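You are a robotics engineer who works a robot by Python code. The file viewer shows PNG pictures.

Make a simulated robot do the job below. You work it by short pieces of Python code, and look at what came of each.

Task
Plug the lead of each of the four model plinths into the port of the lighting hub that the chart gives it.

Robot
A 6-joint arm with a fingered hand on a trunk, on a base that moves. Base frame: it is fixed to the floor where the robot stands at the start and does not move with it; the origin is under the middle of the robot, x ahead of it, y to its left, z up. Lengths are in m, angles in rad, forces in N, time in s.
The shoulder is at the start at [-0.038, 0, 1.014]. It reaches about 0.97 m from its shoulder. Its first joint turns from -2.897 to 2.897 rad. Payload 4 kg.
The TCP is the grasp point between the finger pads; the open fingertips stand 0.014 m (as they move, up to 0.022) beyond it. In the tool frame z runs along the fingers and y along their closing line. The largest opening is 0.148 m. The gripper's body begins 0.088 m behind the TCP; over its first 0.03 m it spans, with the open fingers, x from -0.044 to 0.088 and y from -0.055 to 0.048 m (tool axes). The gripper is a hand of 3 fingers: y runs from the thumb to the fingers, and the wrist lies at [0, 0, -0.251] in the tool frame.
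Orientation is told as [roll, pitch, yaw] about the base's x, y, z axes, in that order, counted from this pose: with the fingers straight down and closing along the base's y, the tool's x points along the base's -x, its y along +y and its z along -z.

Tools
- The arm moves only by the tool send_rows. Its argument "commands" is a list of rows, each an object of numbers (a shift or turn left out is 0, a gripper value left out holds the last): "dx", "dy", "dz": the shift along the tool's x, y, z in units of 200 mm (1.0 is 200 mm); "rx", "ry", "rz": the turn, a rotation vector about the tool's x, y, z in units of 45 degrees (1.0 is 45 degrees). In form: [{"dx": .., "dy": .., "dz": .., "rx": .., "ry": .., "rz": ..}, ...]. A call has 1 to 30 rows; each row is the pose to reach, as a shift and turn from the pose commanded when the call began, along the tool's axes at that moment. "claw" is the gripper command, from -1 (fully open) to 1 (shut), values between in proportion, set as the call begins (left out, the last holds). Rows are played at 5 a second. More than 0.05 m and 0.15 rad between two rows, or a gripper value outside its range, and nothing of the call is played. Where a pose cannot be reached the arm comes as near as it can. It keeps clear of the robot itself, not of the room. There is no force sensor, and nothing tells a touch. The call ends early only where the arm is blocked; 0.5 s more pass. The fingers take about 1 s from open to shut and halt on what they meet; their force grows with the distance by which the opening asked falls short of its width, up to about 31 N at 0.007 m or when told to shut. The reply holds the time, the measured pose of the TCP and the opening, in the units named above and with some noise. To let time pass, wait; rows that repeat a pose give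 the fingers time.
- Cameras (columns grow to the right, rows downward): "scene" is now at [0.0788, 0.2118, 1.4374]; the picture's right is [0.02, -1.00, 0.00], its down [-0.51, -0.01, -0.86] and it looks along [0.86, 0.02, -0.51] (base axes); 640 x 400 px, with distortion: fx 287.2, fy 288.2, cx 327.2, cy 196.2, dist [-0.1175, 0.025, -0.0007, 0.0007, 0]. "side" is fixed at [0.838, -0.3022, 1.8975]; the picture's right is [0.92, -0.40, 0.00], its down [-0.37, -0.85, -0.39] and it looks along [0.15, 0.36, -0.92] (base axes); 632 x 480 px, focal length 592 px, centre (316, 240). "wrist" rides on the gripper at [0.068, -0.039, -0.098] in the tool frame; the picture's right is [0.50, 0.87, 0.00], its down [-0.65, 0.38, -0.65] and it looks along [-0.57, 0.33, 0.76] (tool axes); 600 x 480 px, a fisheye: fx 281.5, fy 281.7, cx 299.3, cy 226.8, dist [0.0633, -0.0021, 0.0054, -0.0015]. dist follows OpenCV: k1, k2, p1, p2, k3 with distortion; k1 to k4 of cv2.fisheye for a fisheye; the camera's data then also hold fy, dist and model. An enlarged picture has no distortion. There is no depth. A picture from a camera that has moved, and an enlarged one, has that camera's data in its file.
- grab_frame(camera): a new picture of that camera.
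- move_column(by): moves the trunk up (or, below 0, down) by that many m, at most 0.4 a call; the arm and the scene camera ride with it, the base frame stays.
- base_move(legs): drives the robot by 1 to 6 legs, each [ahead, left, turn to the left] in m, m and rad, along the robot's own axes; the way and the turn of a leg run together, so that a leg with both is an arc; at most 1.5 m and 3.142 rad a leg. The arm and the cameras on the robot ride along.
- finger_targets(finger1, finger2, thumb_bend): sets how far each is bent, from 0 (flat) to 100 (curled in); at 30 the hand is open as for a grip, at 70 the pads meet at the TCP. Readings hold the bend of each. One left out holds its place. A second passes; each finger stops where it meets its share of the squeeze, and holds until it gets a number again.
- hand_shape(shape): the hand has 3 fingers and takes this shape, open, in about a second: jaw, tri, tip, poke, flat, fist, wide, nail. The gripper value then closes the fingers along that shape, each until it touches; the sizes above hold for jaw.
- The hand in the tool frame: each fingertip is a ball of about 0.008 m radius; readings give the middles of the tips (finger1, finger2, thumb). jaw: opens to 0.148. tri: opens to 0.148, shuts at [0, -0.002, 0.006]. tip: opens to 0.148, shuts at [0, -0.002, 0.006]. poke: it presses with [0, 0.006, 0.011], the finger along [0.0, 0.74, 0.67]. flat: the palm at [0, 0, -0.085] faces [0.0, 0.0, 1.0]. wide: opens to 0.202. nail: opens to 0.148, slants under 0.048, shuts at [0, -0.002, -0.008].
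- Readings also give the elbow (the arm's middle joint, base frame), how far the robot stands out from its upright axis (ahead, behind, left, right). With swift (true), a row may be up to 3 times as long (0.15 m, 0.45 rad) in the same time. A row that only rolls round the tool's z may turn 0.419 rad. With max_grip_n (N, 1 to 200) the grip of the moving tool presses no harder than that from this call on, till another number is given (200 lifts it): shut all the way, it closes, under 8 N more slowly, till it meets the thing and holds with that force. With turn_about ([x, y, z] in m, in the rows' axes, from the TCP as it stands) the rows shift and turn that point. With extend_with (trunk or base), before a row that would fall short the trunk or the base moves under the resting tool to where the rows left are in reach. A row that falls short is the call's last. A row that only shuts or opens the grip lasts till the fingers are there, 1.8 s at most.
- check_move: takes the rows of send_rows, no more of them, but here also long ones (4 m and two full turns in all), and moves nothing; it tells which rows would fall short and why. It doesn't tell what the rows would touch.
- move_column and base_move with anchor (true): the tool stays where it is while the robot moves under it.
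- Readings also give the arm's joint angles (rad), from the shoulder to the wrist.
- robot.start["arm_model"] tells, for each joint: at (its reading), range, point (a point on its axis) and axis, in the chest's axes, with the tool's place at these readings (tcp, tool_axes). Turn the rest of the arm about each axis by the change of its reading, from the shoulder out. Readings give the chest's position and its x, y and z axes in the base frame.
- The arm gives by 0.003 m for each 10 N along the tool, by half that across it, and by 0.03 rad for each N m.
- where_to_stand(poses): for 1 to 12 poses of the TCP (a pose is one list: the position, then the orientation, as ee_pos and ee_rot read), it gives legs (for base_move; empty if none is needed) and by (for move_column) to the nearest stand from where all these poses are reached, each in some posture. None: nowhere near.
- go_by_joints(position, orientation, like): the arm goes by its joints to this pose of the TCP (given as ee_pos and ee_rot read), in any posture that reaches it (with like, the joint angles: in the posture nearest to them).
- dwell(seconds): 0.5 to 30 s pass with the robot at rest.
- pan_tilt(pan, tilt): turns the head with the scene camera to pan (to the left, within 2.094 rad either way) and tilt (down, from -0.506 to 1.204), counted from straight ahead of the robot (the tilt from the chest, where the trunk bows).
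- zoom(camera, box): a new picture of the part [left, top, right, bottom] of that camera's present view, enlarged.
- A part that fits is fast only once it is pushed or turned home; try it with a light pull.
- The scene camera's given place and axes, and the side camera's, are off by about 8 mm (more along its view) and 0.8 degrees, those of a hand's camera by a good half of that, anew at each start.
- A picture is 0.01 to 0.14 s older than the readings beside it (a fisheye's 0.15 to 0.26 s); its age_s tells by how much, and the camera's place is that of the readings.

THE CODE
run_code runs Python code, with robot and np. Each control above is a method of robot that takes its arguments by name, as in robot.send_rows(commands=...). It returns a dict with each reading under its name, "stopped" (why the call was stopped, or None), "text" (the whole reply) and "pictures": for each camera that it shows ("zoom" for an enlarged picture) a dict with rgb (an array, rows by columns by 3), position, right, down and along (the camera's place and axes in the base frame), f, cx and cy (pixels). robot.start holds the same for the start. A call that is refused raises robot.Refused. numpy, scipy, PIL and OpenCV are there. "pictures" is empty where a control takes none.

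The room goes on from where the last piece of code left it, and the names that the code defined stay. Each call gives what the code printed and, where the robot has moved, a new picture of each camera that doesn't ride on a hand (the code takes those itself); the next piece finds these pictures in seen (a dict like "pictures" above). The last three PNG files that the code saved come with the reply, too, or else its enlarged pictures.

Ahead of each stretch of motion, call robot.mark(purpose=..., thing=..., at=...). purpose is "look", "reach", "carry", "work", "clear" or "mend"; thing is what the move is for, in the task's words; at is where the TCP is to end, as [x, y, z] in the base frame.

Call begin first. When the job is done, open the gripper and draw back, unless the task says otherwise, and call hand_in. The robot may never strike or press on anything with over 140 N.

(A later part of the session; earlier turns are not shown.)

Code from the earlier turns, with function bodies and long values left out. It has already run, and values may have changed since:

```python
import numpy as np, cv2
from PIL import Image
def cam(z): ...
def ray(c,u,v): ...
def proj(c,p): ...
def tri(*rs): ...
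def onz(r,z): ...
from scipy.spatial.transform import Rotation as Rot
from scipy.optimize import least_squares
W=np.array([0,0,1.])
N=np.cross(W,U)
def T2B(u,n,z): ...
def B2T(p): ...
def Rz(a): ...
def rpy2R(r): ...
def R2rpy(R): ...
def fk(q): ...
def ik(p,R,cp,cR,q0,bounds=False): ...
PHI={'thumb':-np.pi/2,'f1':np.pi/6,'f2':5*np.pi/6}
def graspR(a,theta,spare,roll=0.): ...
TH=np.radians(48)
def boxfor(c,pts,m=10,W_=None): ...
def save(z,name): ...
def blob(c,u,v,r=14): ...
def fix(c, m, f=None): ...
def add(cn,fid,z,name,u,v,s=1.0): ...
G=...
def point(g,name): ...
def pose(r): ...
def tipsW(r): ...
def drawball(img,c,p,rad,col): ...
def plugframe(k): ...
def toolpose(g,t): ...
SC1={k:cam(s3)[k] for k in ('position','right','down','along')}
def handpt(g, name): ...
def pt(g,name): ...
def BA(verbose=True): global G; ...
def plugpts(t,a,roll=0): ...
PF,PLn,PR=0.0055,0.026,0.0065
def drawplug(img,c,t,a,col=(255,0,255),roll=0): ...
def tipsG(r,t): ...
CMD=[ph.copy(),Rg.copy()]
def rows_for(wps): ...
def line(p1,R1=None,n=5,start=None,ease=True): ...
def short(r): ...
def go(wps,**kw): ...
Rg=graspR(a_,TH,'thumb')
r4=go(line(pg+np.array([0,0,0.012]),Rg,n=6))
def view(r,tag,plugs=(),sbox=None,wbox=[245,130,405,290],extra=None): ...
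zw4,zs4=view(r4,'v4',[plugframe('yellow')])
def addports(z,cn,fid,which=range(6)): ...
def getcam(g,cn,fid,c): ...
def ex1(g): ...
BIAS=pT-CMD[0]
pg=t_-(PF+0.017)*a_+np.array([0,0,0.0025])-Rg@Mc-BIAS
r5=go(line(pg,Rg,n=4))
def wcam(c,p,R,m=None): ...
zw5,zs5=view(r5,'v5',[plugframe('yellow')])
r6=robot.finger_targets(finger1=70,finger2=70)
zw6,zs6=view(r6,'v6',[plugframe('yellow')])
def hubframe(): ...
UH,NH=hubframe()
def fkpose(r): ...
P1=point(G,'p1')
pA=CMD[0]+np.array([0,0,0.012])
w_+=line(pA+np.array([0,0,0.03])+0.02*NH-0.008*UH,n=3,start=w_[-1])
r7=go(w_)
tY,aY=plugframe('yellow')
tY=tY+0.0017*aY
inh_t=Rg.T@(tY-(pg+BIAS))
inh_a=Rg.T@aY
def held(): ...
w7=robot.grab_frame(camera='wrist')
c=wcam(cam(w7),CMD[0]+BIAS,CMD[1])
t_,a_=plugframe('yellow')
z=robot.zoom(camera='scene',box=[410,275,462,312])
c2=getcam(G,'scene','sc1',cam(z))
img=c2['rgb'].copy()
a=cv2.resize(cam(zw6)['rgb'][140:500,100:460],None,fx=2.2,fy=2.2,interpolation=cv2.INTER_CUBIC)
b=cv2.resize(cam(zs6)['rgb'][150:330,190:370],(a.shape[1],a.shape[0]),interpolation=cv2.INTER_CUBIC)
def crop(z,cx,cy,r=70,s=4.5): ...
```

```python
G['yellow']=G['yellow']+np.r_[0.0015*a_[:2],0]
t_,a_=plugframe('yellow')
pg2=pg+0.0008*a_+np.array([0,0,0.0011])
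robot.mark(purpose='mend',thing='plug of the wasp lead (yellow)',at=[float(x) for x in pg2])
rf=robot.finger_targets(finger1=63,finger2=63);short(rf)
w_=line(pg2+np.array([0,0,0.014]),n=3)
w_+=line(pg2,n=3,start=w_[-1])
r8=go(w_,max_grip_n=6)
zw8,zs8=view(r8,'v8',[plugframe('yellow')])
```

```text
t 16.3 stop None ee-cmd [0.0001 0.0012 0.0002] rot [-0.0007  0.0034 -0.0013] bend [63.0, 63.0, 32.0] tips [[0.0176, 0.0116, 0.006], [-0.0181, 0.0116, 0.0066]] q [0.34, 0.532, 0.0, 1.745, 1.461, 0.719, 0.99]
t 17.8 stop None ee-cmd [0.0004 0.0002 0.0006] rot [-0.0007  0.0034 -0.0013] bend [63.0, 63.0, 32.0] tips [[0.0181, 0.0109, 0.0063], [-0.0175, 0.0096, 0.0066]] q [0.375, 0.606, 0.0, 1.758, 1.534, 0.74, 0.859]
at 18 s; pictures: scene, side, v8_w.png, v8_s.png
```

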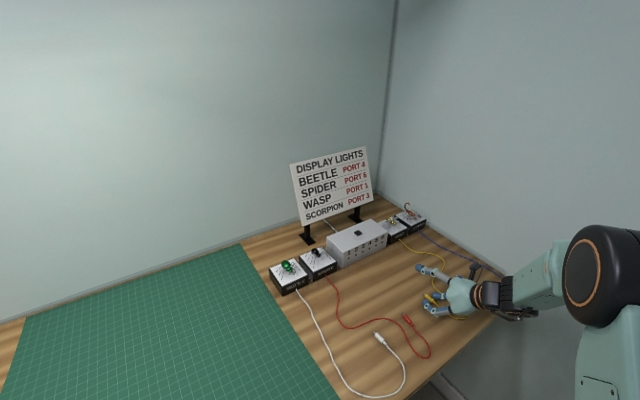

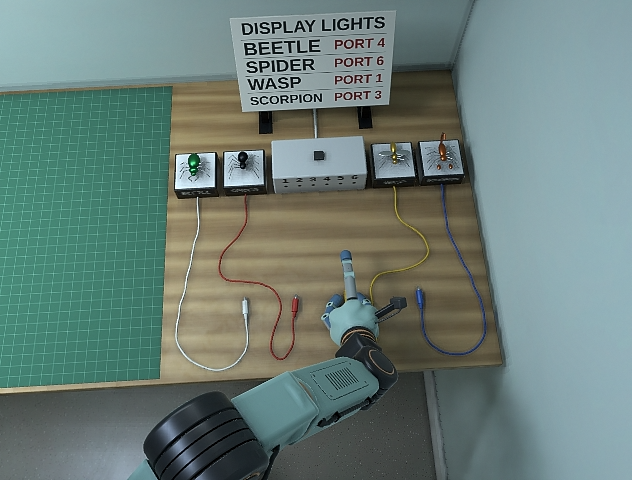

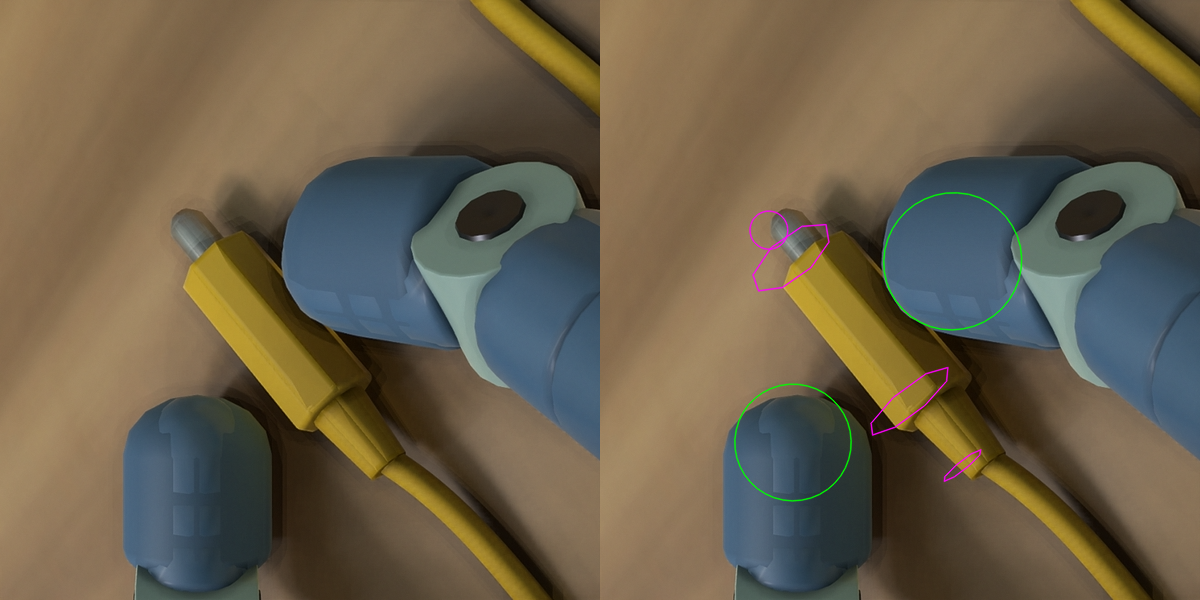

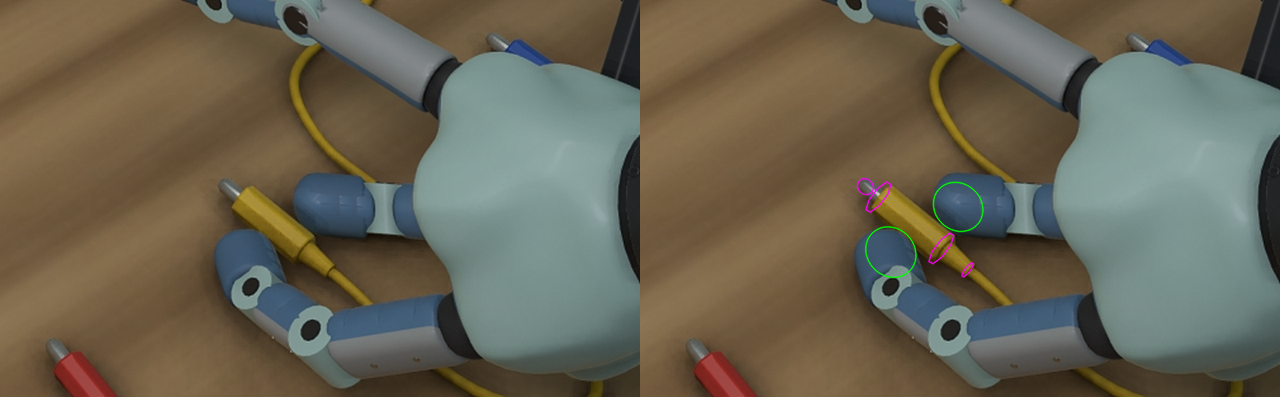

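```python
def thumbloc(st,sg):
    ph=PHI['thumb'];r_,z_,b_=G[st]
    return np.array([r_*np.cos(ph)-sg*b_*np.sin(ph),r_*np.sin(ph)+sg*b_*np.cos(ph),z_])
def wc_(z,p,R):
    c=wcam(cam(z),p,R);c['f']=c['f']*(1+G['fs'][2]);return c
def relfit(r,zw,zs,wt,wb,st,sb,disc,Rr,p0,k='yellow'):
    cs=getcam(G,'scene','sc1',cam(zs));dp=blob(cs,*disc,r=16)
    def f(x):
        p=p0+x[:3];t=np.array([x[3],x[4],G['pz'][0]]);a=np.array([np.cos(x[5]),np.sin(x[5]),0]);b=t-G['pz'][1]*a
        cw=wc_(zw,p,Rr)
        return np.r_[(proj(cw,t)-wt)/2,(proj(cw,b)-wb)/2,(proj(cs,t)-st)/1.2,(proj(cs,b)-sb)/1.2,(proj(cs,p+Rr@thumbloc('tm',-1))-dp)/1.0]
    s=least_squares(f,np.r_[0,0,0,G[k]],x_scale=0.001)
    p=p0+s.x[:3];t=np.array([s.x[3],s.x[4],G['pz'][0]]);a=np.array([np.cos(s.x[5]),np.sin(s.x[5]),0]);sd=np.cross(a,W)
    print('hand-p0',s.x[:3],'plug',s.x[3:],'res',np.round(s.fun,1))
    for tp in r['fingertips'][:2]:
        d=p+Rr@np.array(tp)-(t-PF*a);print('    ball: right %.4f fwd(from face) %.4f up %.4f'%(d@sd,d@a,d[2]))
    return p,s.x[3:]
Rtrue=toolpose(G,'w4')[1]
print(Rot.from_matrix(Rtrue@Rg.T).as_rotvec())
relfit(r4,zw4,zs4,(235,224),(425,443),(212,213),(318,300),(290,18),Rtrue,pg+[0,0,0.0156]+BIAS)
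relfit(r5,zw5,zs5,(164,233),(363,474),(218,188),(322,273),(290,25),Rtrue,pg+BIAS)
relfit(r6,zw6,zs6,(161,220),(355,461),(215,185),(320,270),(290,24),Rtrue,pg+BIAS)
p8,pl8=relfit(r8,zw8,zs8,(190,227),(390,464),(225,186),(330,270),(294,19),Rtrue,pg2+BIAS)
for rr in (r4,r5,r6,r8): print(fkpose(rr)[0],rr['ee_pos'])
```

```text
[ 0.0014  0.0048 -0.002 ]
hand-p0 [-0.0006  0.0003 -0.0013] plug [ 1.0333 -0.0027  1.2569] res [ 0.4  0.2  0.3  0.2  0.7  1.  -1.4 -1.6  0.6  0.6]
    ball: right 0.0166 fwd(from face) -0.0178 up 0.0159
    ball: right -0.0192 fwd(from face) -0.0176 up 0.0152
hand-p0 [ 0.      0.0004 -0.    ] plug [ 1.0331 -0.0021  1.2546] res [ 0.7  0.6 -0.6 -0.5  0.7  0.5 -0.3 -0.6 -0.3  0.2]
    ball: right 0.0188 fwd(from face) -0.0169 up 0.0020
    ball: right -0.0178 fwd(from face) -0.0170 up 0.0023
hand-p0 [ 0.0001 -0.      0.0006] plug [ 1.0341 -0.0008  1.2446] res [ 0.7  1.1 -0.  -0.5  1.2 -0.  -1.5 -0.9  0.3  0.9]
    ball: right 0.0117 fwd(from face) -0.0163 up 0.0014
    ball: right -0.0134 fwd(from face) -0.0168 up 0.0019
hand-p0 [-0.0014  0.0013  0.0015] plug [ 1.0335 -0.0018  1.2616] res [-0.7 -0.1 -0.8 -0.9  1.7  1.3  0.2  0.6 -1.4 -1.5]
    ball: right 0.0160 fwd(from face) -0.0177 up 0.0030
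    ball: right -0.0195 fwd(from face) -0.0163 up 0.0040
[ 1.025  -0.0219  0.8323] [1.0267, -0.0227, 0.8326]
[ 1.026  -0.0232  0.8195] [1.0259, -0.0235, 0.8182]
[ 1.026  -0.0228  0.8207] [1.0264, -0.0236, 0.8212]
[ 1.0251 -0.0207  0.8201] [1.0266, -0.0218, 0.8201]
at 18 s; pictures: none, as the robot has not moved
```

```python
G['yellow']=pl8.copy();t_,a_=plugframe('yellow')
BIAS=p8-CMD[0];print(BIAS)
sd=np.cross(a_,W)
r9=go(line(CMD[0]+0.0016*sd-0.0012*W,n=1))
r10=robot.finger_targets(finger1=70,finger2=70);short(r10)
zw10,zs10=view(r10,'v10',[plugframe('yellow')])
```

```text
[-0.0008  0.0013  0.0009]
t 18.5 stop None ee-cmd [-0.0003 -0.0008  0.0007] rot [-0.0007  0.0034 -0.0013] bend [64.0, 63.0, 32.0] tips [[0.0172, 0.0089, 0.0048], [-0.0195, 0.0093, 0.0064]] q [0.379, 0.609, 0.0, 1.754, 1.532, 0.74, 0.859]
t 19.8 stop None ee-cmd [-0.0001 -0.001   0.0003] rot [-0.0007  0.0034 -0.0023] bend [66.0, 66.0, 32.0] tips [[0.0131, 0.008, 0.0062], [-0.0112, 0.0078, 0.0058]] q [0.379, 0.611, 0.0, 1.752, 1.532, 0.74, 0.859]
at 20 s; pictures: scene, side, v10_w.png, v10_s.png
```

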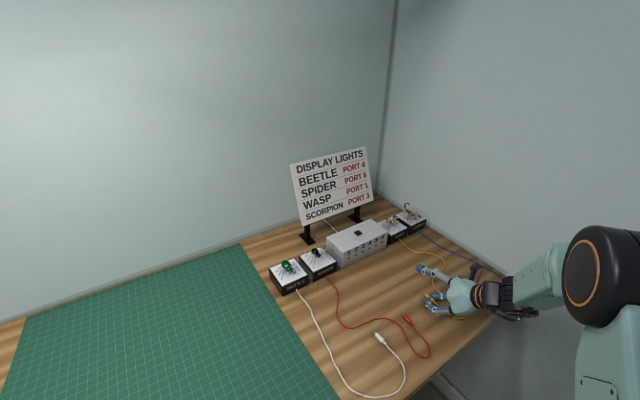

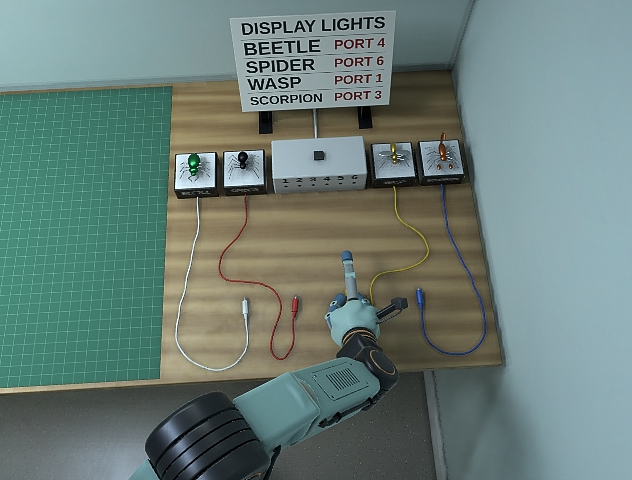

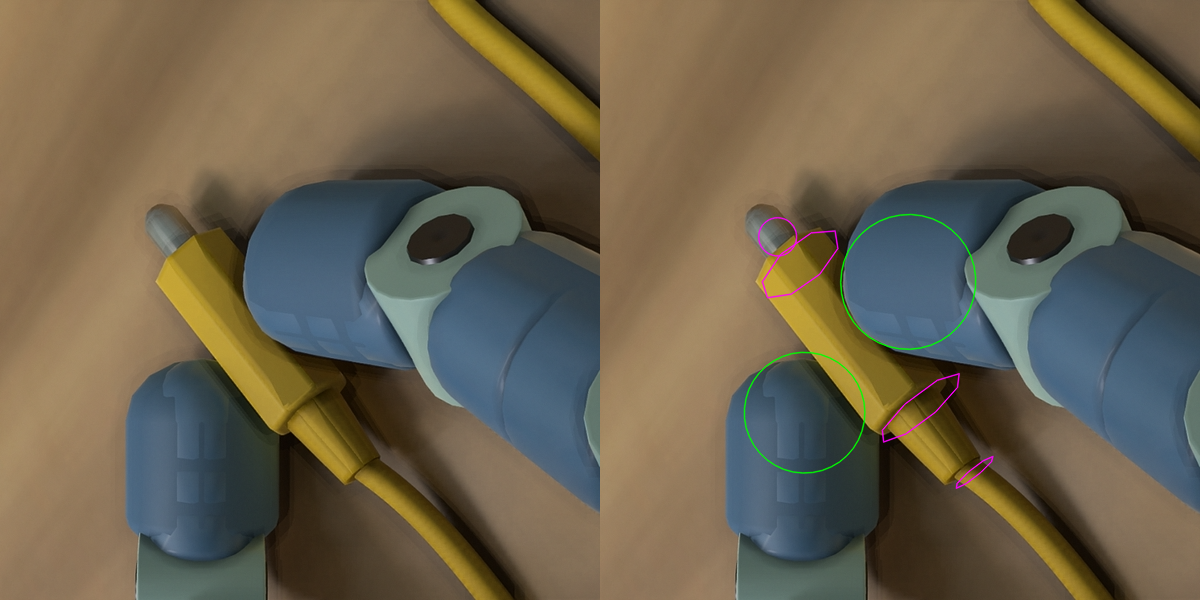

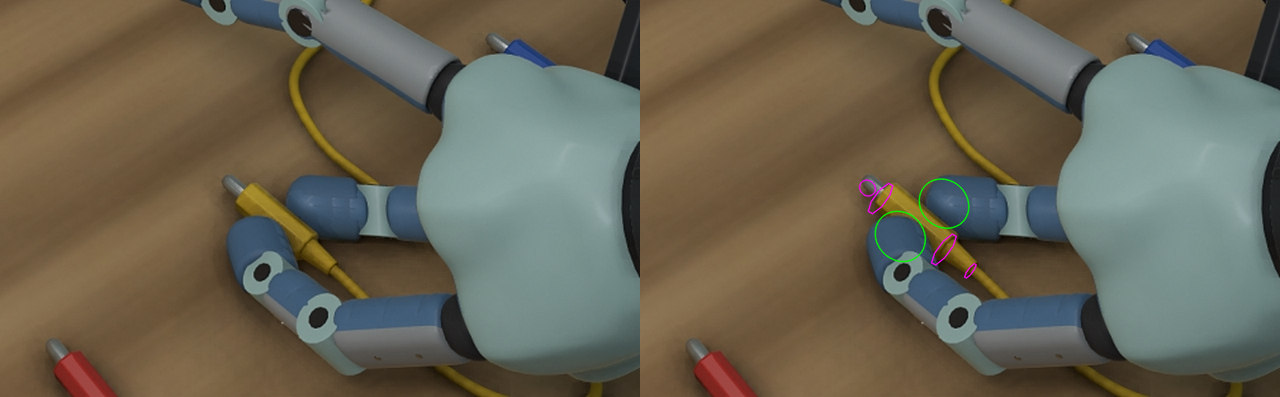

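```python
r11=go(line(CMD[0]+0.012*W,n=3,ease=False))
zw11,zs11=view(r11,'v11',[plugframe('yellow')])
```

```text
t 20.8 stop None ee-cmd [ 0.0002 -0.0002  0.0004] rot [-0.0007  0.0034 -0.0013] bend [66.0, 66.0, 32.0] tips [[0.013, 0.0107, 0.007], [-0.0116, 0.0099, 0.0074]] q [0.38, 0.586, 0.0, 1.756, 1.508, 0.742, 0.89]
at 21 s; pictures: scene, side, v11_w.png, v11_s.png
```

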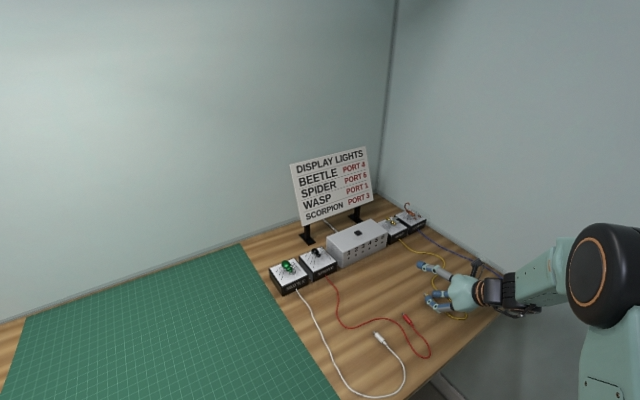

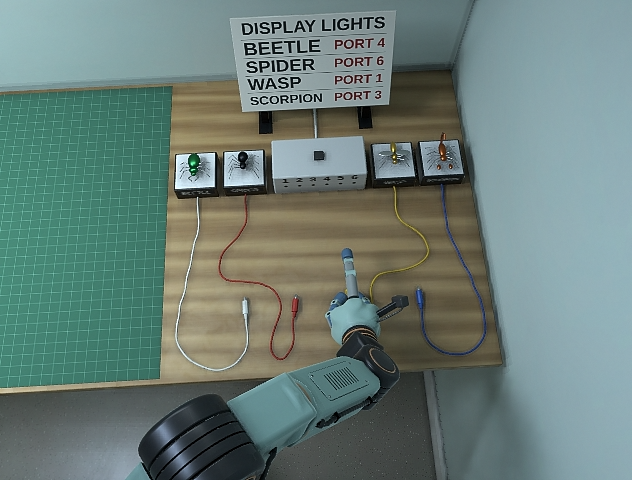

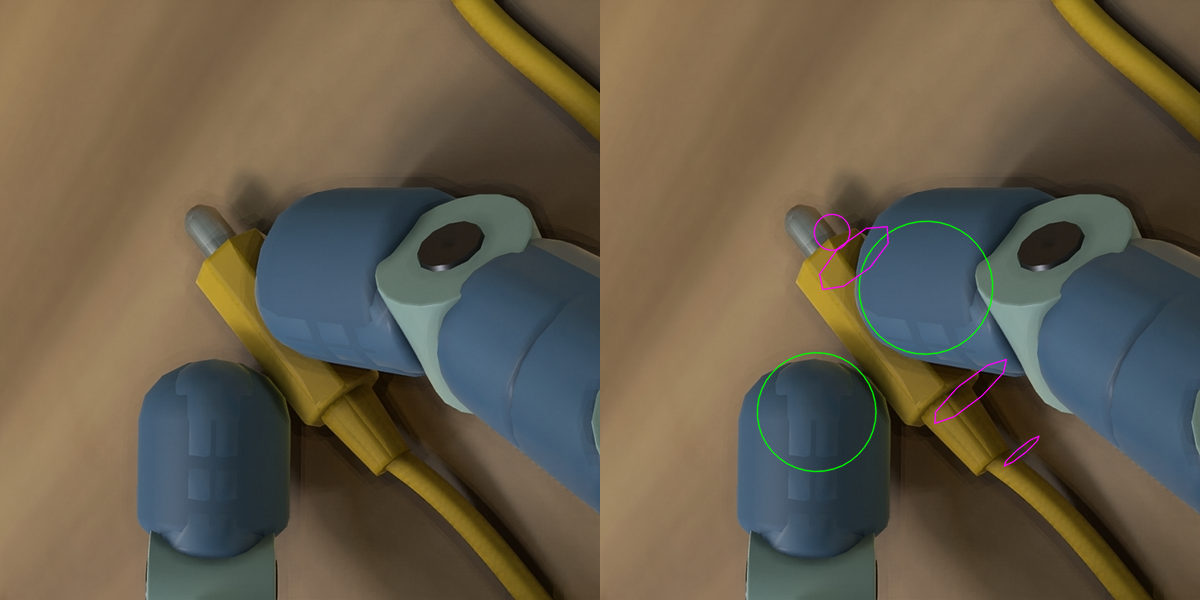

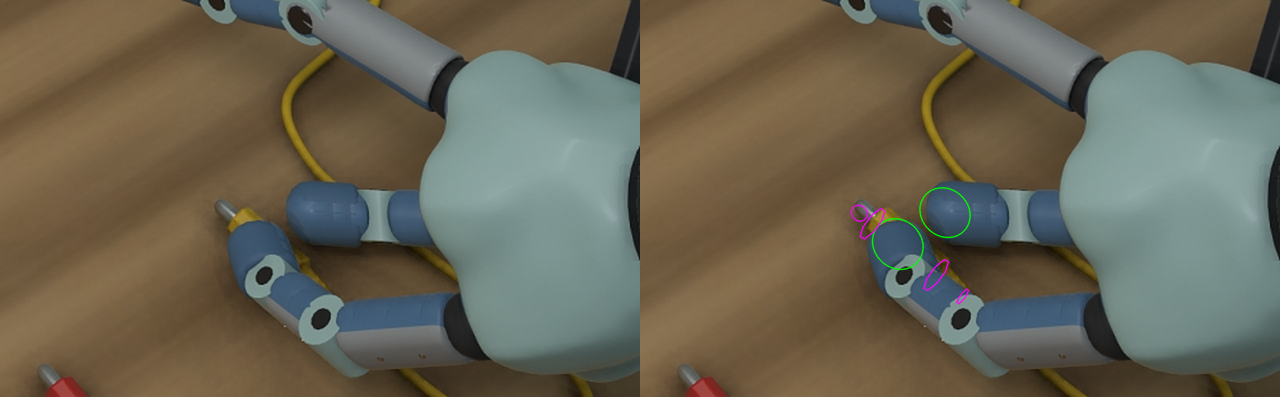

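```python
relfit(r10,zw10,zs10,(164,223),(366,470),(229,183),(333,271),(301,22),Rtrue,CMD[0]-0.012*W+BIAS)
p11,pl11=relfit(r11,zw11,zs11,(204,222),(392,460),(222,207),(325,294),(301,19),Rtrue,CMD[0]+BIAS)
r12=robot.finger_targets(finger1=70,finger2=70);short(r12)
zw12,zs12=view(r12,'v12',[plugframe('yellow')])
```

```text
hand-p0 [ 0.0008 -0.0011 -0.0018] plug [ 1.0356 -0.0023  1.2412] res [ 1.9  1.5 -1.3 -0.8  1.1  1.1 -0.9 -2.2 -0.1  1.1]
    ball: right 0.0121 fwd(from face) -0.0165 up 0.0023
    ball: right -0.0122 fwd(from face) -0.0170 up 0.0028
hand-p0 [ 0.0032 -0.0013 -0.0042] plug [ 1.0371 -0.0019  1.2172] res [ 2.1  2.2 -0.2 -0.6  0.6 -0.7 -1.9 -1.9  1.1  2.4]
    ball: right 0.0136 fwd(from face) -0.0177 up 0.0093
    ball: right -0.0110 fwd(from face) -0.0177 up 0.0098
t 22.1 stop None ee-cmd [ 0.0003 -0.0001  0.0001] rot [-0.0007  0.0034 -0.0013] bend [69.0, 70.0, 32.0] tips [[0.0083, 0.005, 0.0072], [-0.0077, 0.0033, 0.0057]] q [0.38, 0.586, 0.0, 1.756, 1.508, 0.744, 0.89]
at 22 s; pictures: scene, side, v12_w.png, v12_s.png
```

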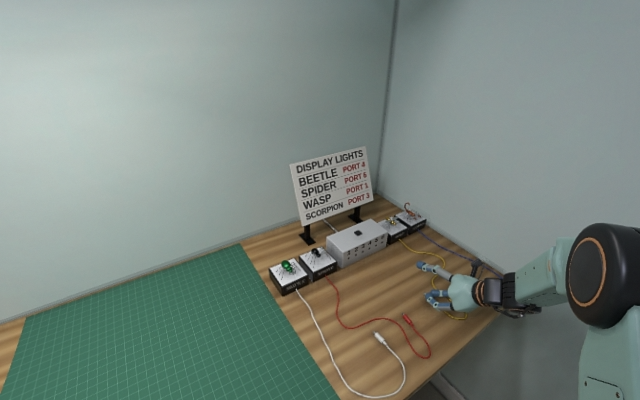

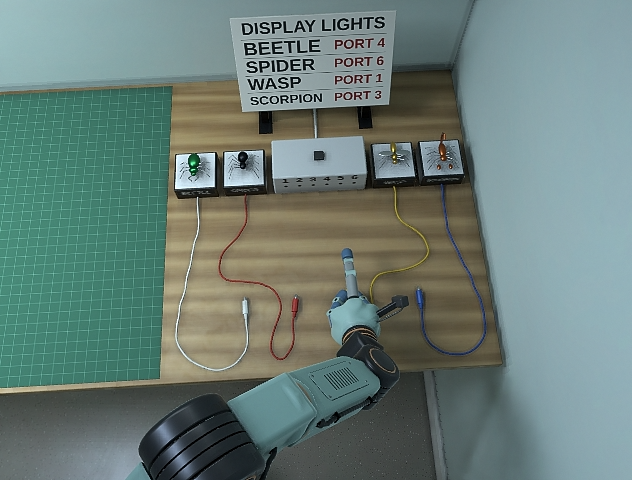

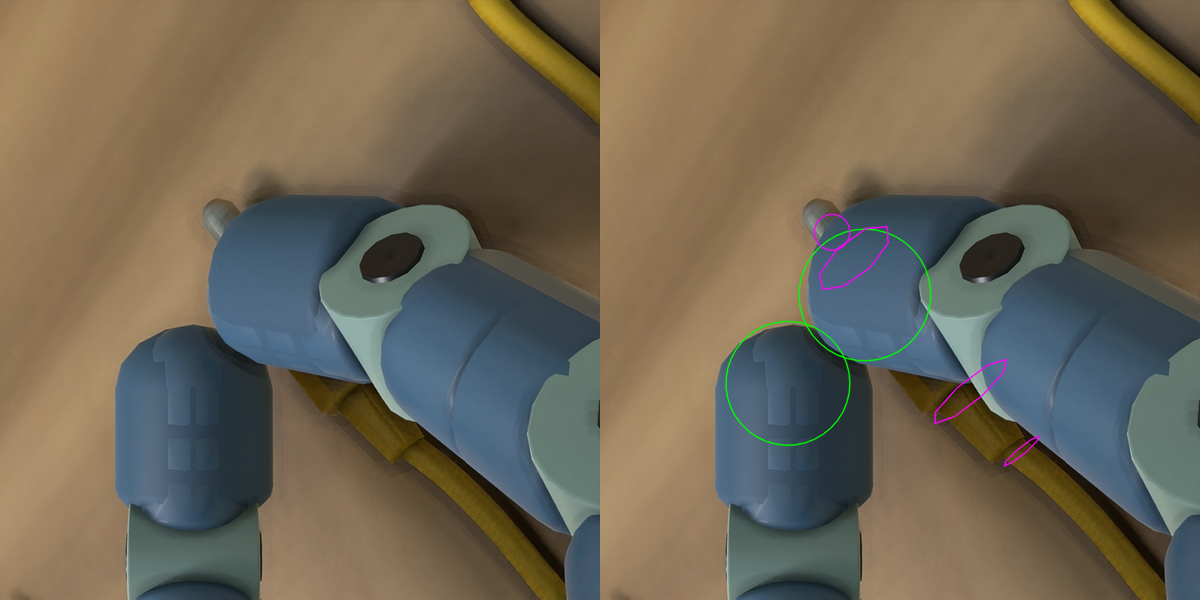

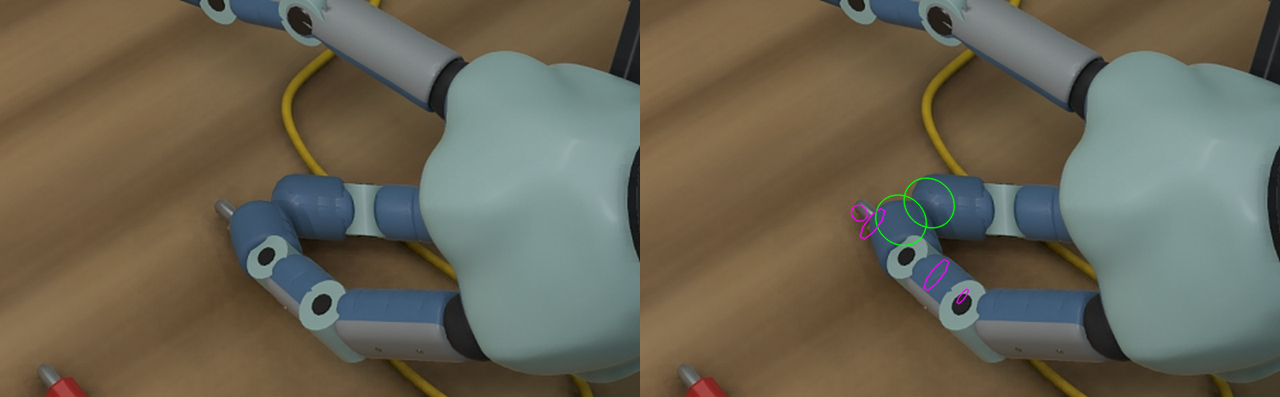

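```python
c5=wc_(zw5,pg+BIAS,Rtrue);t_,a_=plugframe('yellow');sd=np.cross(a_,W)
mid=t_-0.018*a_
d=mid-c5['position'];L=np.linalg.norm(d);e=np.cross(d,a_);e/=np.linalg.norm(e)
print('px per mm',np.linalg.norm(proj(c5,mid+0.001*e)-proj(c5,mid)),'view angle',np.degrees(np.arctan2(d@sd,d[2])))
im=cam(zw5)['rgb'].astype(float);m=((im[...,0]+im[...,1])/2-im[...,2])/(im[...,0]+im[...,1]+1)*2>0.62
ys,xs=np.nonzero(m[200:450,130:380]);ys+=200;xs+=130
al=xs*0.63+ys*0.777;no=xs*0.777-ys*0.63
for a0 in range(340,500,25):
    s=no[(al>a0)&(al<a0+3)];print(a0,round(s.min(),1),round(s.max(),1),round(s.max()-s.min(),1))
p12,pl12=relfit(r12,zw12,zs12,(221,216),(412,450),(222,207),(325,294),(301,19),Rtrue,CMD[0]+BIAS)
Image.fromarray((m*255).astype(np.uint8)).save('o.png')
```

```text
px per mm 7.712572313903911 view angle -147.50235160893644
340 -61.9 22.3 84.2
365 -62.6 43.4 105.9
390 -63.0 35.9 98.9
415 -63.2 32.1 95.3
440 -81.3 37.7 119.0
465 -70.1 51.6 121.7
490 -69.0 53.6 122.6
hand-p0 [ 0.0012 -0.001  -0.0023] plug [ 1.0366 -0.0023  1.2265] res [ 1.2  1.4 -1.1 -1.1  1.2  0.6 -0.6 -1.  -0.4  0.5]
    ball: right 0.0070 fwd(from face) -0.0138 up 0.0154
    ball: right -0.0090 fwd(from face) -0.0141 up 0.0177
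at 22 s; pictures: o.png
```

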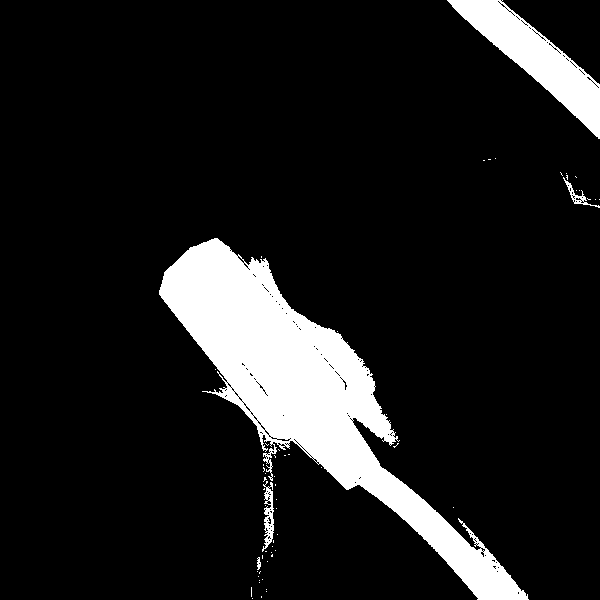

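```python
PR=0.0056
G['yellow']=np.array([1.0363,-0.0022,1.233]);t_,a_=plugframe('yellow')
BIAS=p12-CMD[0];print(BIAS)
rf=robot.finger_targets(finger1=65,finger2=65);short(rf)
Rg=graspR(a_,TH,'thumb')
DR=Rot.from_rotvec([0.0014,0.0048,-0.002]).as_matrix()
M65=np.array([0,0.0087,0.006])
pg3=t_-(PF+0.0175)*a_+0.0033*W-DR@Rg@M65-BIAS
print(pg3-CMD[0])
w_=line(pg3,Rg,n=3);w_.append(w_[-1])
r13=go(w_)
def view(r,tag,plugs=(),sbox=None,wbox=[245,130,405,290],extra=None):
    p,R=CMD[0]+BIAS,DR@CMD[1]
    zw=robot.zoom(camera='wrist',box=wbox)
    c=wc_(zw,p,R);img=c['rgb'].copy()
    if sbox is None:
        x,y=proj({**cam(robot.grab_frame(camera='scene')),**SC1},p+0.01*N);sbox=[int(x-36),int(y-27),int(x+36),int(y+18)]
    zs=robot.zoom(camera='scene',box=sbox);c2=getcam(G,'scene','sc1',cam(zs));img2=c2['rgb'].copy()
    for cc,im in ((c,img),(c2,img2)):
        for t in r['fingertips'][:2]: drawball(im,cc,p+R@np.array(t),0.008,(0,255,0))
        for pl in plugs: drawplug(im,cc,*pl)
        if extra: extra(im,cc)
    drawball(img2,c2,p+R@thumbloc('tm',-1),0.002,(255,255,0))
    Image.fromarray(np.hstack([c['rgb'],img])).save(tag+'_w.png')
    Image.fromarray(np.hstack([c2['rgb'],img2])).save(tag+'_s.png')
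    return zw,zs
zw13,zs13=view(r13,'v13',[plugframe('yellow')])
```

```text
[ 0.0005  0.0003 -0.0014]
t 23.4 stop None ee-cmd [ 0.0003 -0.      0.0001] rot [-0.0007  0.0034 -0.0013] bend [66.0, 66.0, 32.0] tips [[0.0145, 0.0085, 0.0063], [-0.0128, 0.0082, 0.0064]] q [0.38, 0.586, 0.0, 1.756, 1.508, 0.744, 0.89]
[ 0.001  -0.0005 -0.0102]
t 24.3 stop None ee-cmd [ 0.001   0.0005 -0.0008] rot [0.0013 0.0059 0.0002] bend [65.0, 65.0, 32.0] tips [[0.0147, 0.0092, 0.0065], [-0.0147, 0.008, 0.0062]] q [0.377, 0.604, 0.0, 1.763, 1.553, 0.728, 0.857]
at 24 s; pictures: scene, side, v13_w.png, v13_s.png
```

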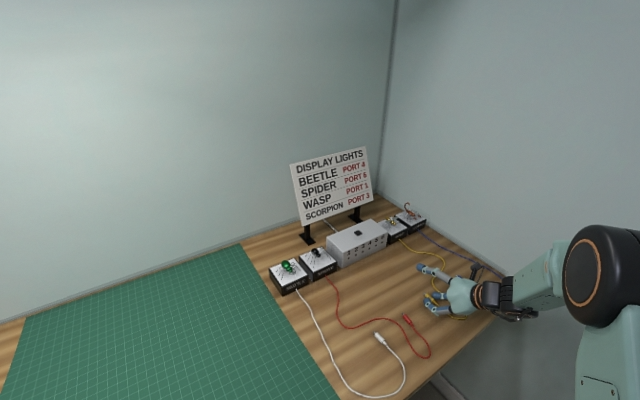

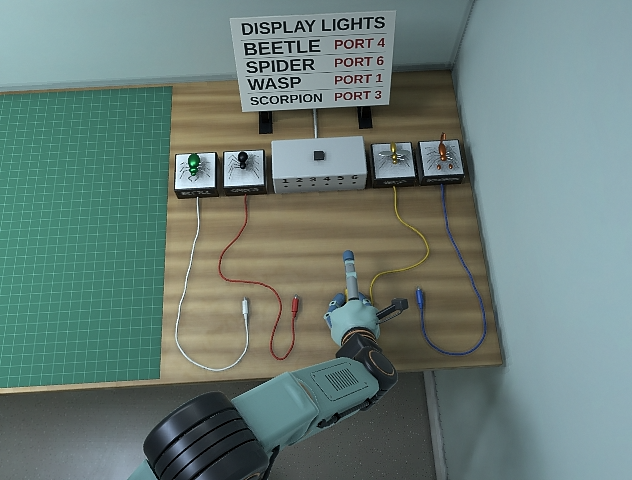

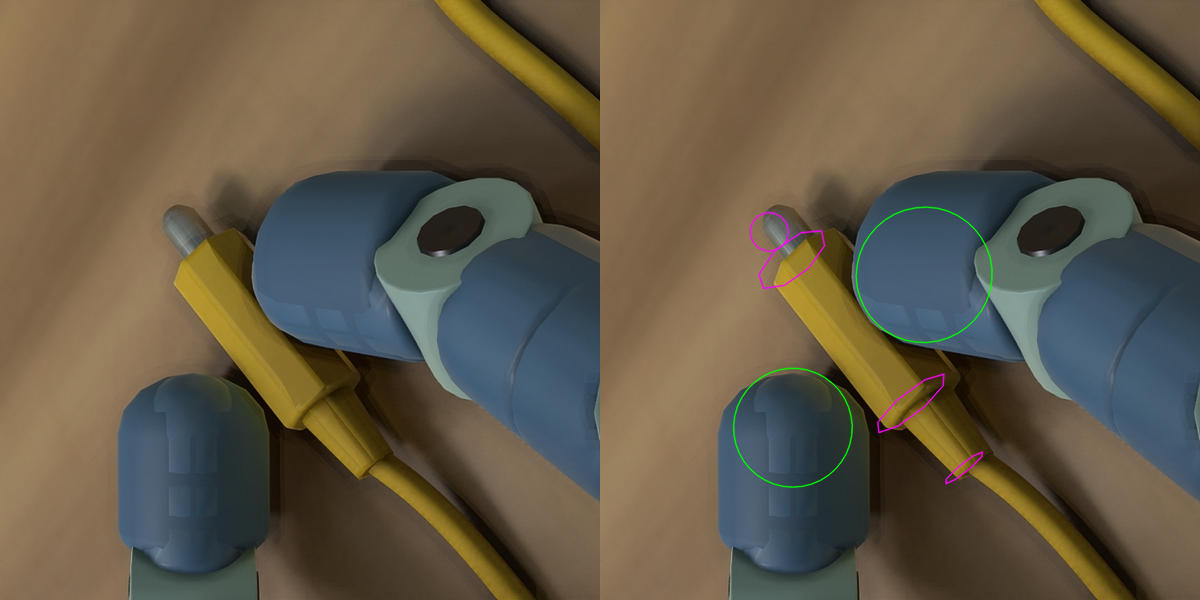

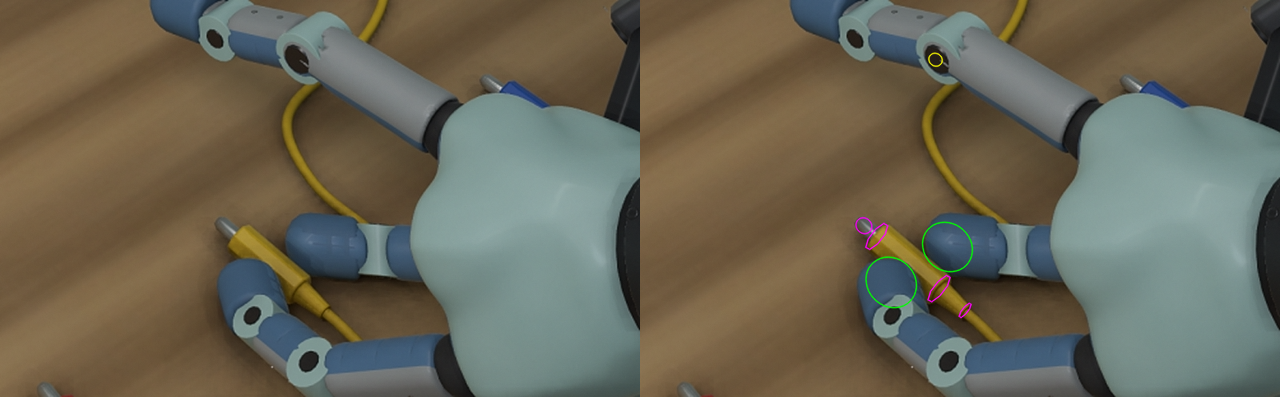

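```python
p13,pl13=relfit(r13,zw13,zs13,(182,224),(378,466),(223,225),(327,314),(298,60),DR@CMD[1],CMD[0]+BIAS)
zz=robot.zoom(camera='side',box=[315,275,385,328]);save(zz,'zz.png')
```

```text
hand-p0 [-0.0015 -0.0001  0.0016] plug [ 1.036  -0.0031  1.2187] res [ 0.2  0.7 -1.  -1.1  2.1  1.7 -0.8 -0.8 -1.  -0.6]
    ball: right 0.0137 fwd(from face) -0.0170 up 0.0041
    ball: right -0.0157 fwd(from face) -0.0168 up 0.0053
at 24 s; pictures: zz.png
```

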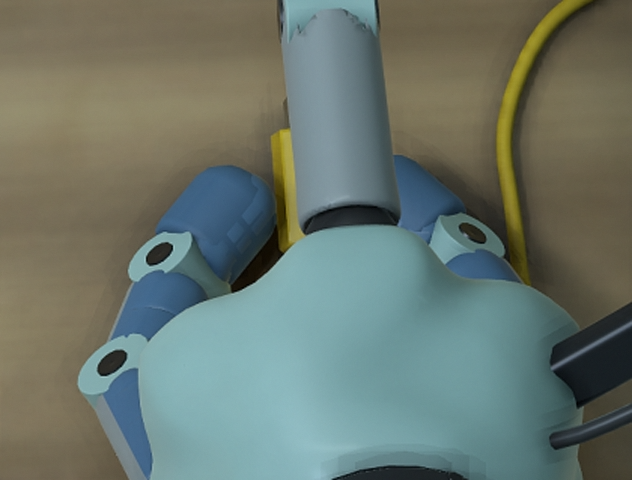

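```python
G['yellow']=pl13.copy();BIAS=p13-CMD[0]
w_=line(CMD[0]-0.0014*W,n=1)
r14=go(w_)
r15=robot.finger_targets(finger1=70,finger2=70);short(r15)
zw15,zs15=view(r15,'v15',[plugframe('yellow')])
zz=robot.zoom(camera='side',box=[315,275,385,328]);save(zz,'zz.png')
```

```text
t 24.9 stop None ee-cmd [-0.0006  0.0001  0.0004] rot [0.0006 0.004  0.0022] bend [65.0, 65.0, 32.0] tips [[0.0143, 0.0081, 0.0054], [-0.0147, 0.008, 0.0062]] q [0.377, 0.606, 0.0, 1.765, 1.557, 0.728, 0.85]
t 26.0 stop None ee-cmd [-0.0006  0.0002  0.0002] rot [-0.      0.0053  0.0012] bend [66.0, 67.0, 32.0] tips [[0.0137, 0.0069, 0.0055], [-0.012, 0.0065, 0.0063]] q [0.377, 0.606, 0.0, 1.765, 1.557, 0.728, 0.852]
at 26 s; pictures: scene, side, v15_w.png, v15_s.png, zz.png
```

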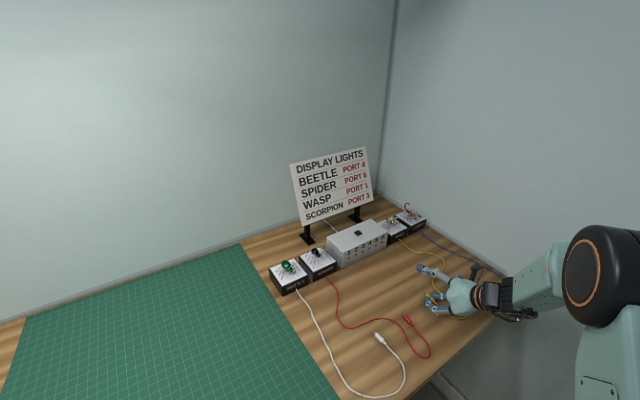

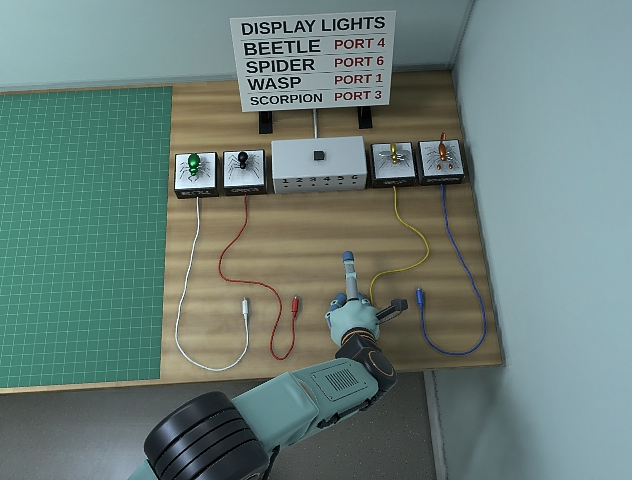

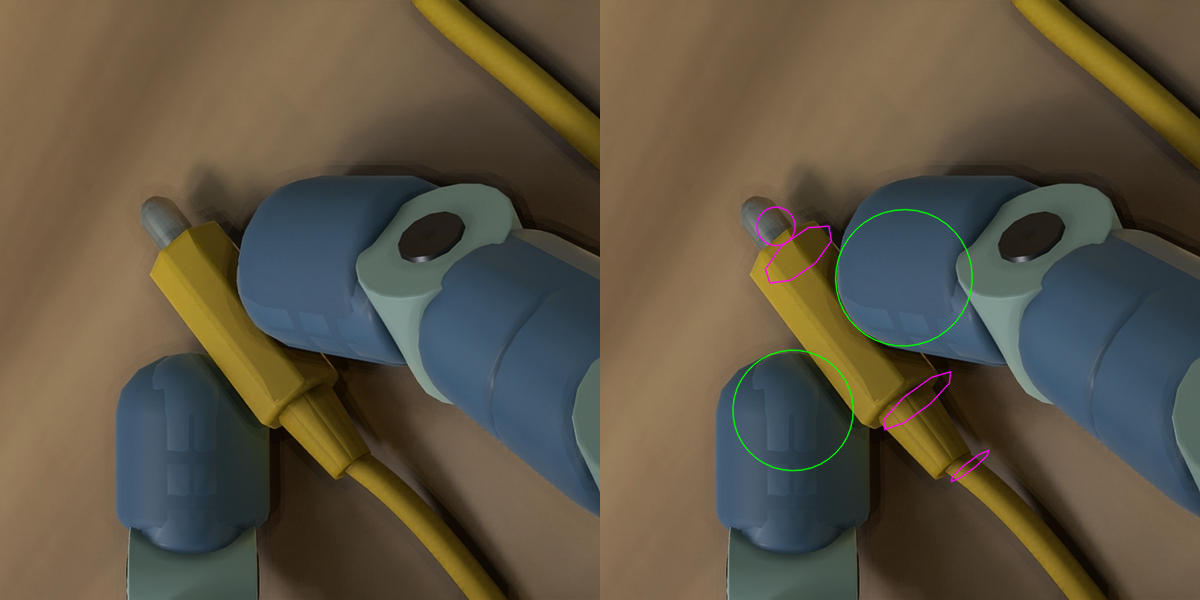

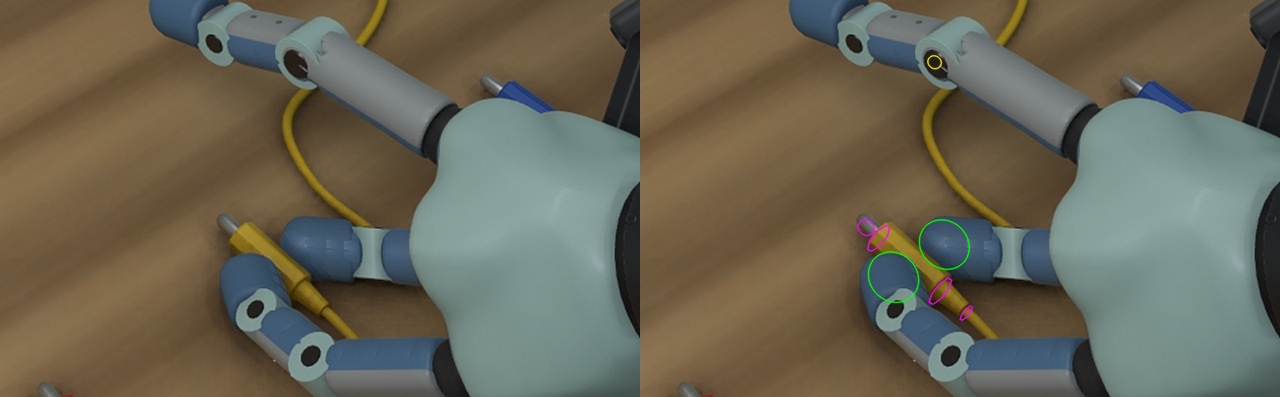

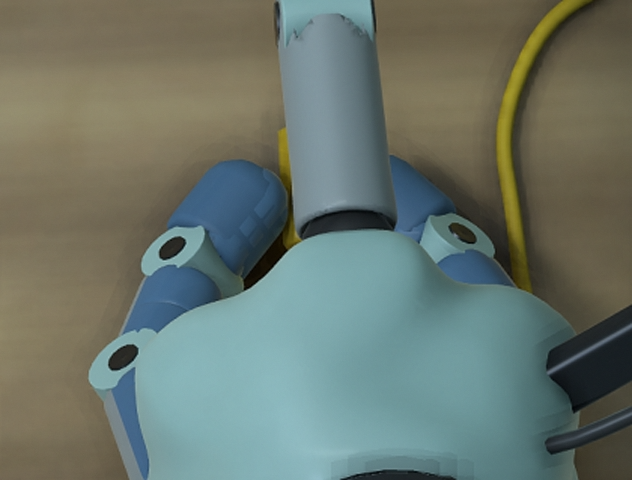

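```python
w_=line(CMD[0]+0.014*W,n=3);w_.append(w_[-1])
r16=go(w_)
zw16,zs16=view(r16,'v16',[plugframe('yellow')])
```

```text
t 27.0 stop None ee-cmd [-0.0007 -0.0008  0.0007] rot [-0.      0.0053  0.0002] bend [66.0, 67.0, 32.0] tips [[0.0144, 0.0087, 0.0075], [-0.0114, 0.0073, 0.0088]] q [0.379, 0.576, 0.0, 1.766, 1.525, 0.73, 0.892]
at 27 s; pictures: scene, side, v16_w.png, v16_s.png
```

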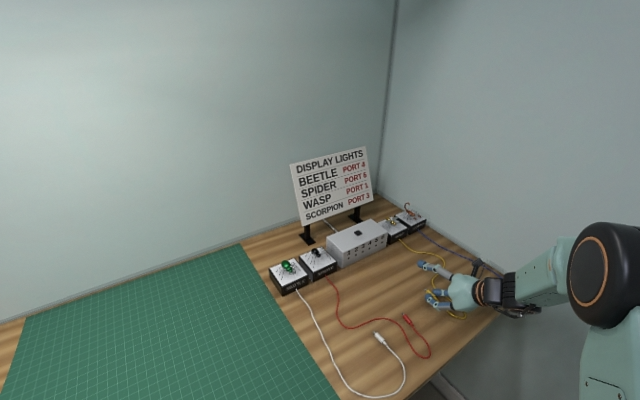

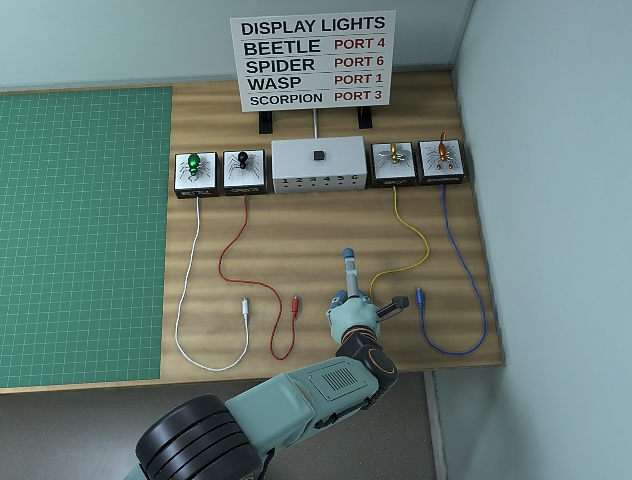

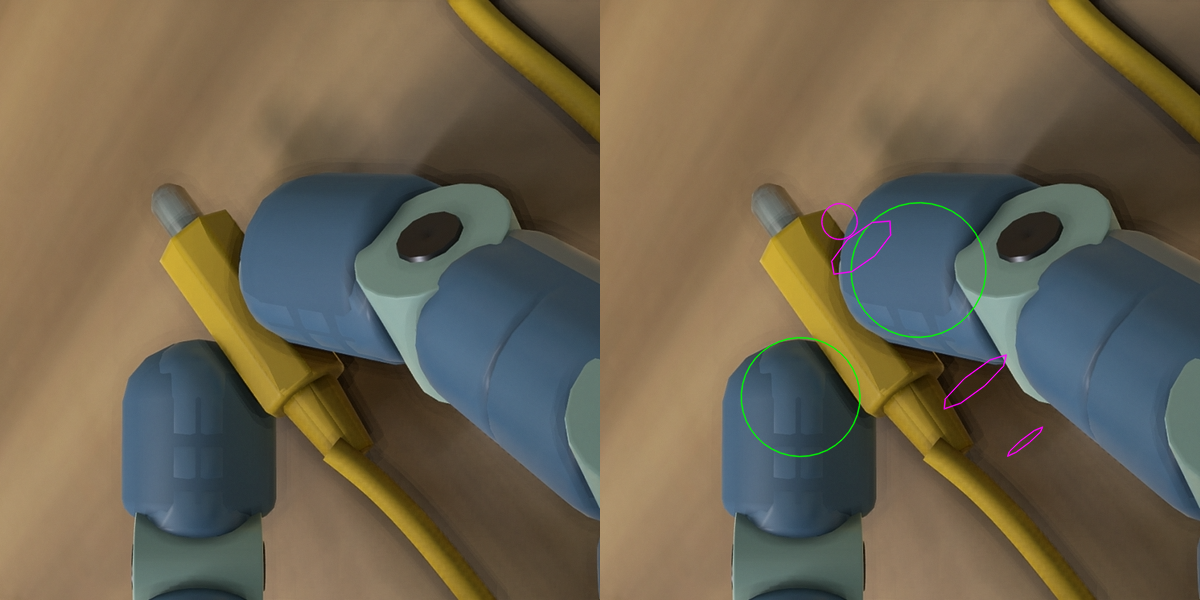

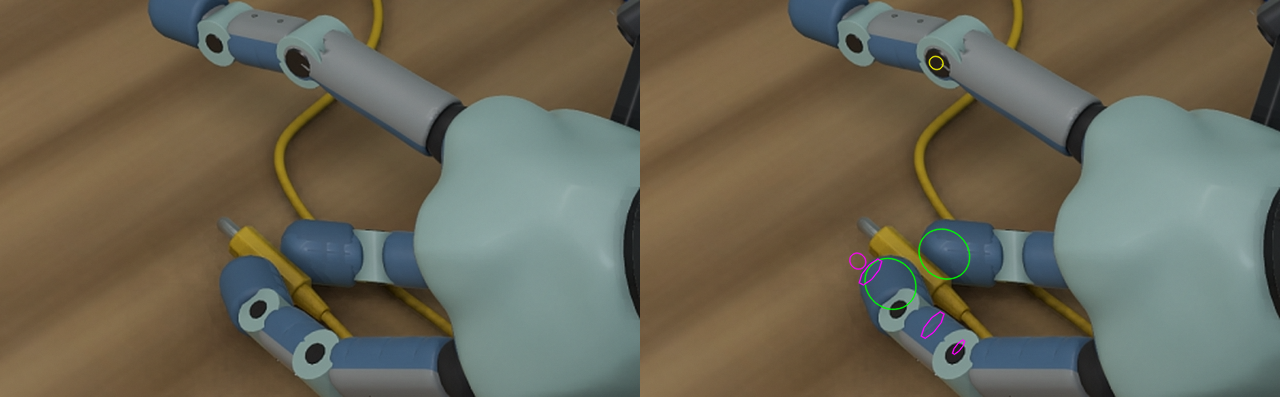

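```python
def inhand(r,zw,zs,wt,wb,st,sb,disc=None,wports={},sports={},quiet=False):
    p0,Rr=CMD[0]+BIAS,DR@CMD[1]
    cs0=getcam(G,'scene','sc1',cam(zs));dp=None if disc is None else np.array(blob(cs0,*disc,r=16))
    a0=np.array([0,-np.cos(TH),np.sin(TH)])
    def un(x):
        a=Rot.from_rotvec(x[6]*np.array([1.,0,0])+x[7]*np.array([0,-np.sin(TH),-np.cos(TH)])).as_matrix()@a0
        return p0+x[:3],Rot.from_rotvec(x[10:13]).as_matrix()@Rr,x[3:6],a
    def f(x):
        p,R,tl,al=un(x);t=p+R@tl;b=t-G['pz'][1]*(R@al);cw=wc_(zw,p,R);sh=x[8:10];o=[]
        for c,P,px,s,d in [(cw,t,wt,2,0),(cw,b,wb,2.5,0),(cs0,t,st,1.2,sh),(cs0,b,sb,1.5,sh),(cs0,p+R@thumbloc('tm',-1),dp,1.5,sh)]:
            if px is not None: o+=list((proj(c,P)+d-px)/s)
        for k,px in wports.items(): o+=list((proj(cw,point(G,f'p{k}'))-px)/1.0)
        for k,px in sports.items(): o+=list((proj(cs0,point(G,f'p{k}'))+sh-px)/0.6)
        return np.r_[o,x[:3]/0.002,sh/1.0,x[10:13]/0.003,x[6:8]/0.3]
    s=least_squares(f,np.r_[0,0,0,0,-0.006,0.026,0,0,0,0,0,0,0],x_scale=0.001)
    p,R,tl,al=un(s.x);t=p+R@tl;a=R@al;sd=np.cross(a,W);sd/=np.linalg.norm(sd);up=np.cross(sd,a)
    print('hand-p0',s.x[:3],'rot',s.x[10:13],'tl',tl,'pitch,yaw in hand',np.degrees(s.x[6:8]),'res',np.round(s.fun[:-10],1))
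    print('  plug yaw to hub %.1f pitch %.1f deg'%(np.degrees(np.arcsin(-a@UH)),np.degrees(np.arcsin(a[2]))))
    for tp in r['fingertips'][:2]:
        d=p+R@np.array(tp)-(t-PF*a);print('    ball: right %.4f fwd %.4f up %.4f'%(d@sd,d@a,d@up))
    return p,R,tl,al
p16,R16,TL,AL=inhand(r16,zw16,zs16,(173,204),(349,448),(227,224),(323,317),(298,63))
def align(a,b):
    v=np.cross(a,b);n=np.linalg.norm(v)
    return np.eye(3) if n<1e-9 else Rot.from_rotvec(v/n*np.arctan2(n,a@b)).as_matrix()
def held(): R=DR@CMD[1];return CMD[0]+BIAS+R@TL,R@AL
def portpose(k,gap,Rnom):
    # commanded pose that puts the pin's end `gap` in front of port k, plug along the hub's normal
    Rt=align(Rnom@AL,NH)@Rnom
    t=point(G,f'p{k}')-(gap+0.0026)*NH
    return t-Rt@TL-BIAS,DR.T@Rt
pp,Rp=portpose(1,0.02,graspR(NH,TH,'thumb'));print(pp,np.degrees(Rot.from_matrix(Rp@CMD[1].T).as_rotvec()))
```

```text
hand-p0 [ 0.0001 -0.0009  0.0003] rot [-0.0016 -0.001  -0.0005] tl [ 0.0034 -0.0058  0.0271] pitch,yaw in hand [ 0.586  -4.7231] res [-0.9 -1.4  1.5  1.8 -0.6  1.  -0.6 -1.1  1.1 -0.1]
  plug yaw to hub -4.3 pitch 0.5 deg
    ball: right 0.0130 fwd -0.0177 up 0.0025
    ball: right -0.0129 fwd -0.0180 up 0.0028
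[0.9879 0.1927 0.8466] [-0.6422 -0.0756  4.2713]
at 27 s; pictures: none, as the robot has not moved
```

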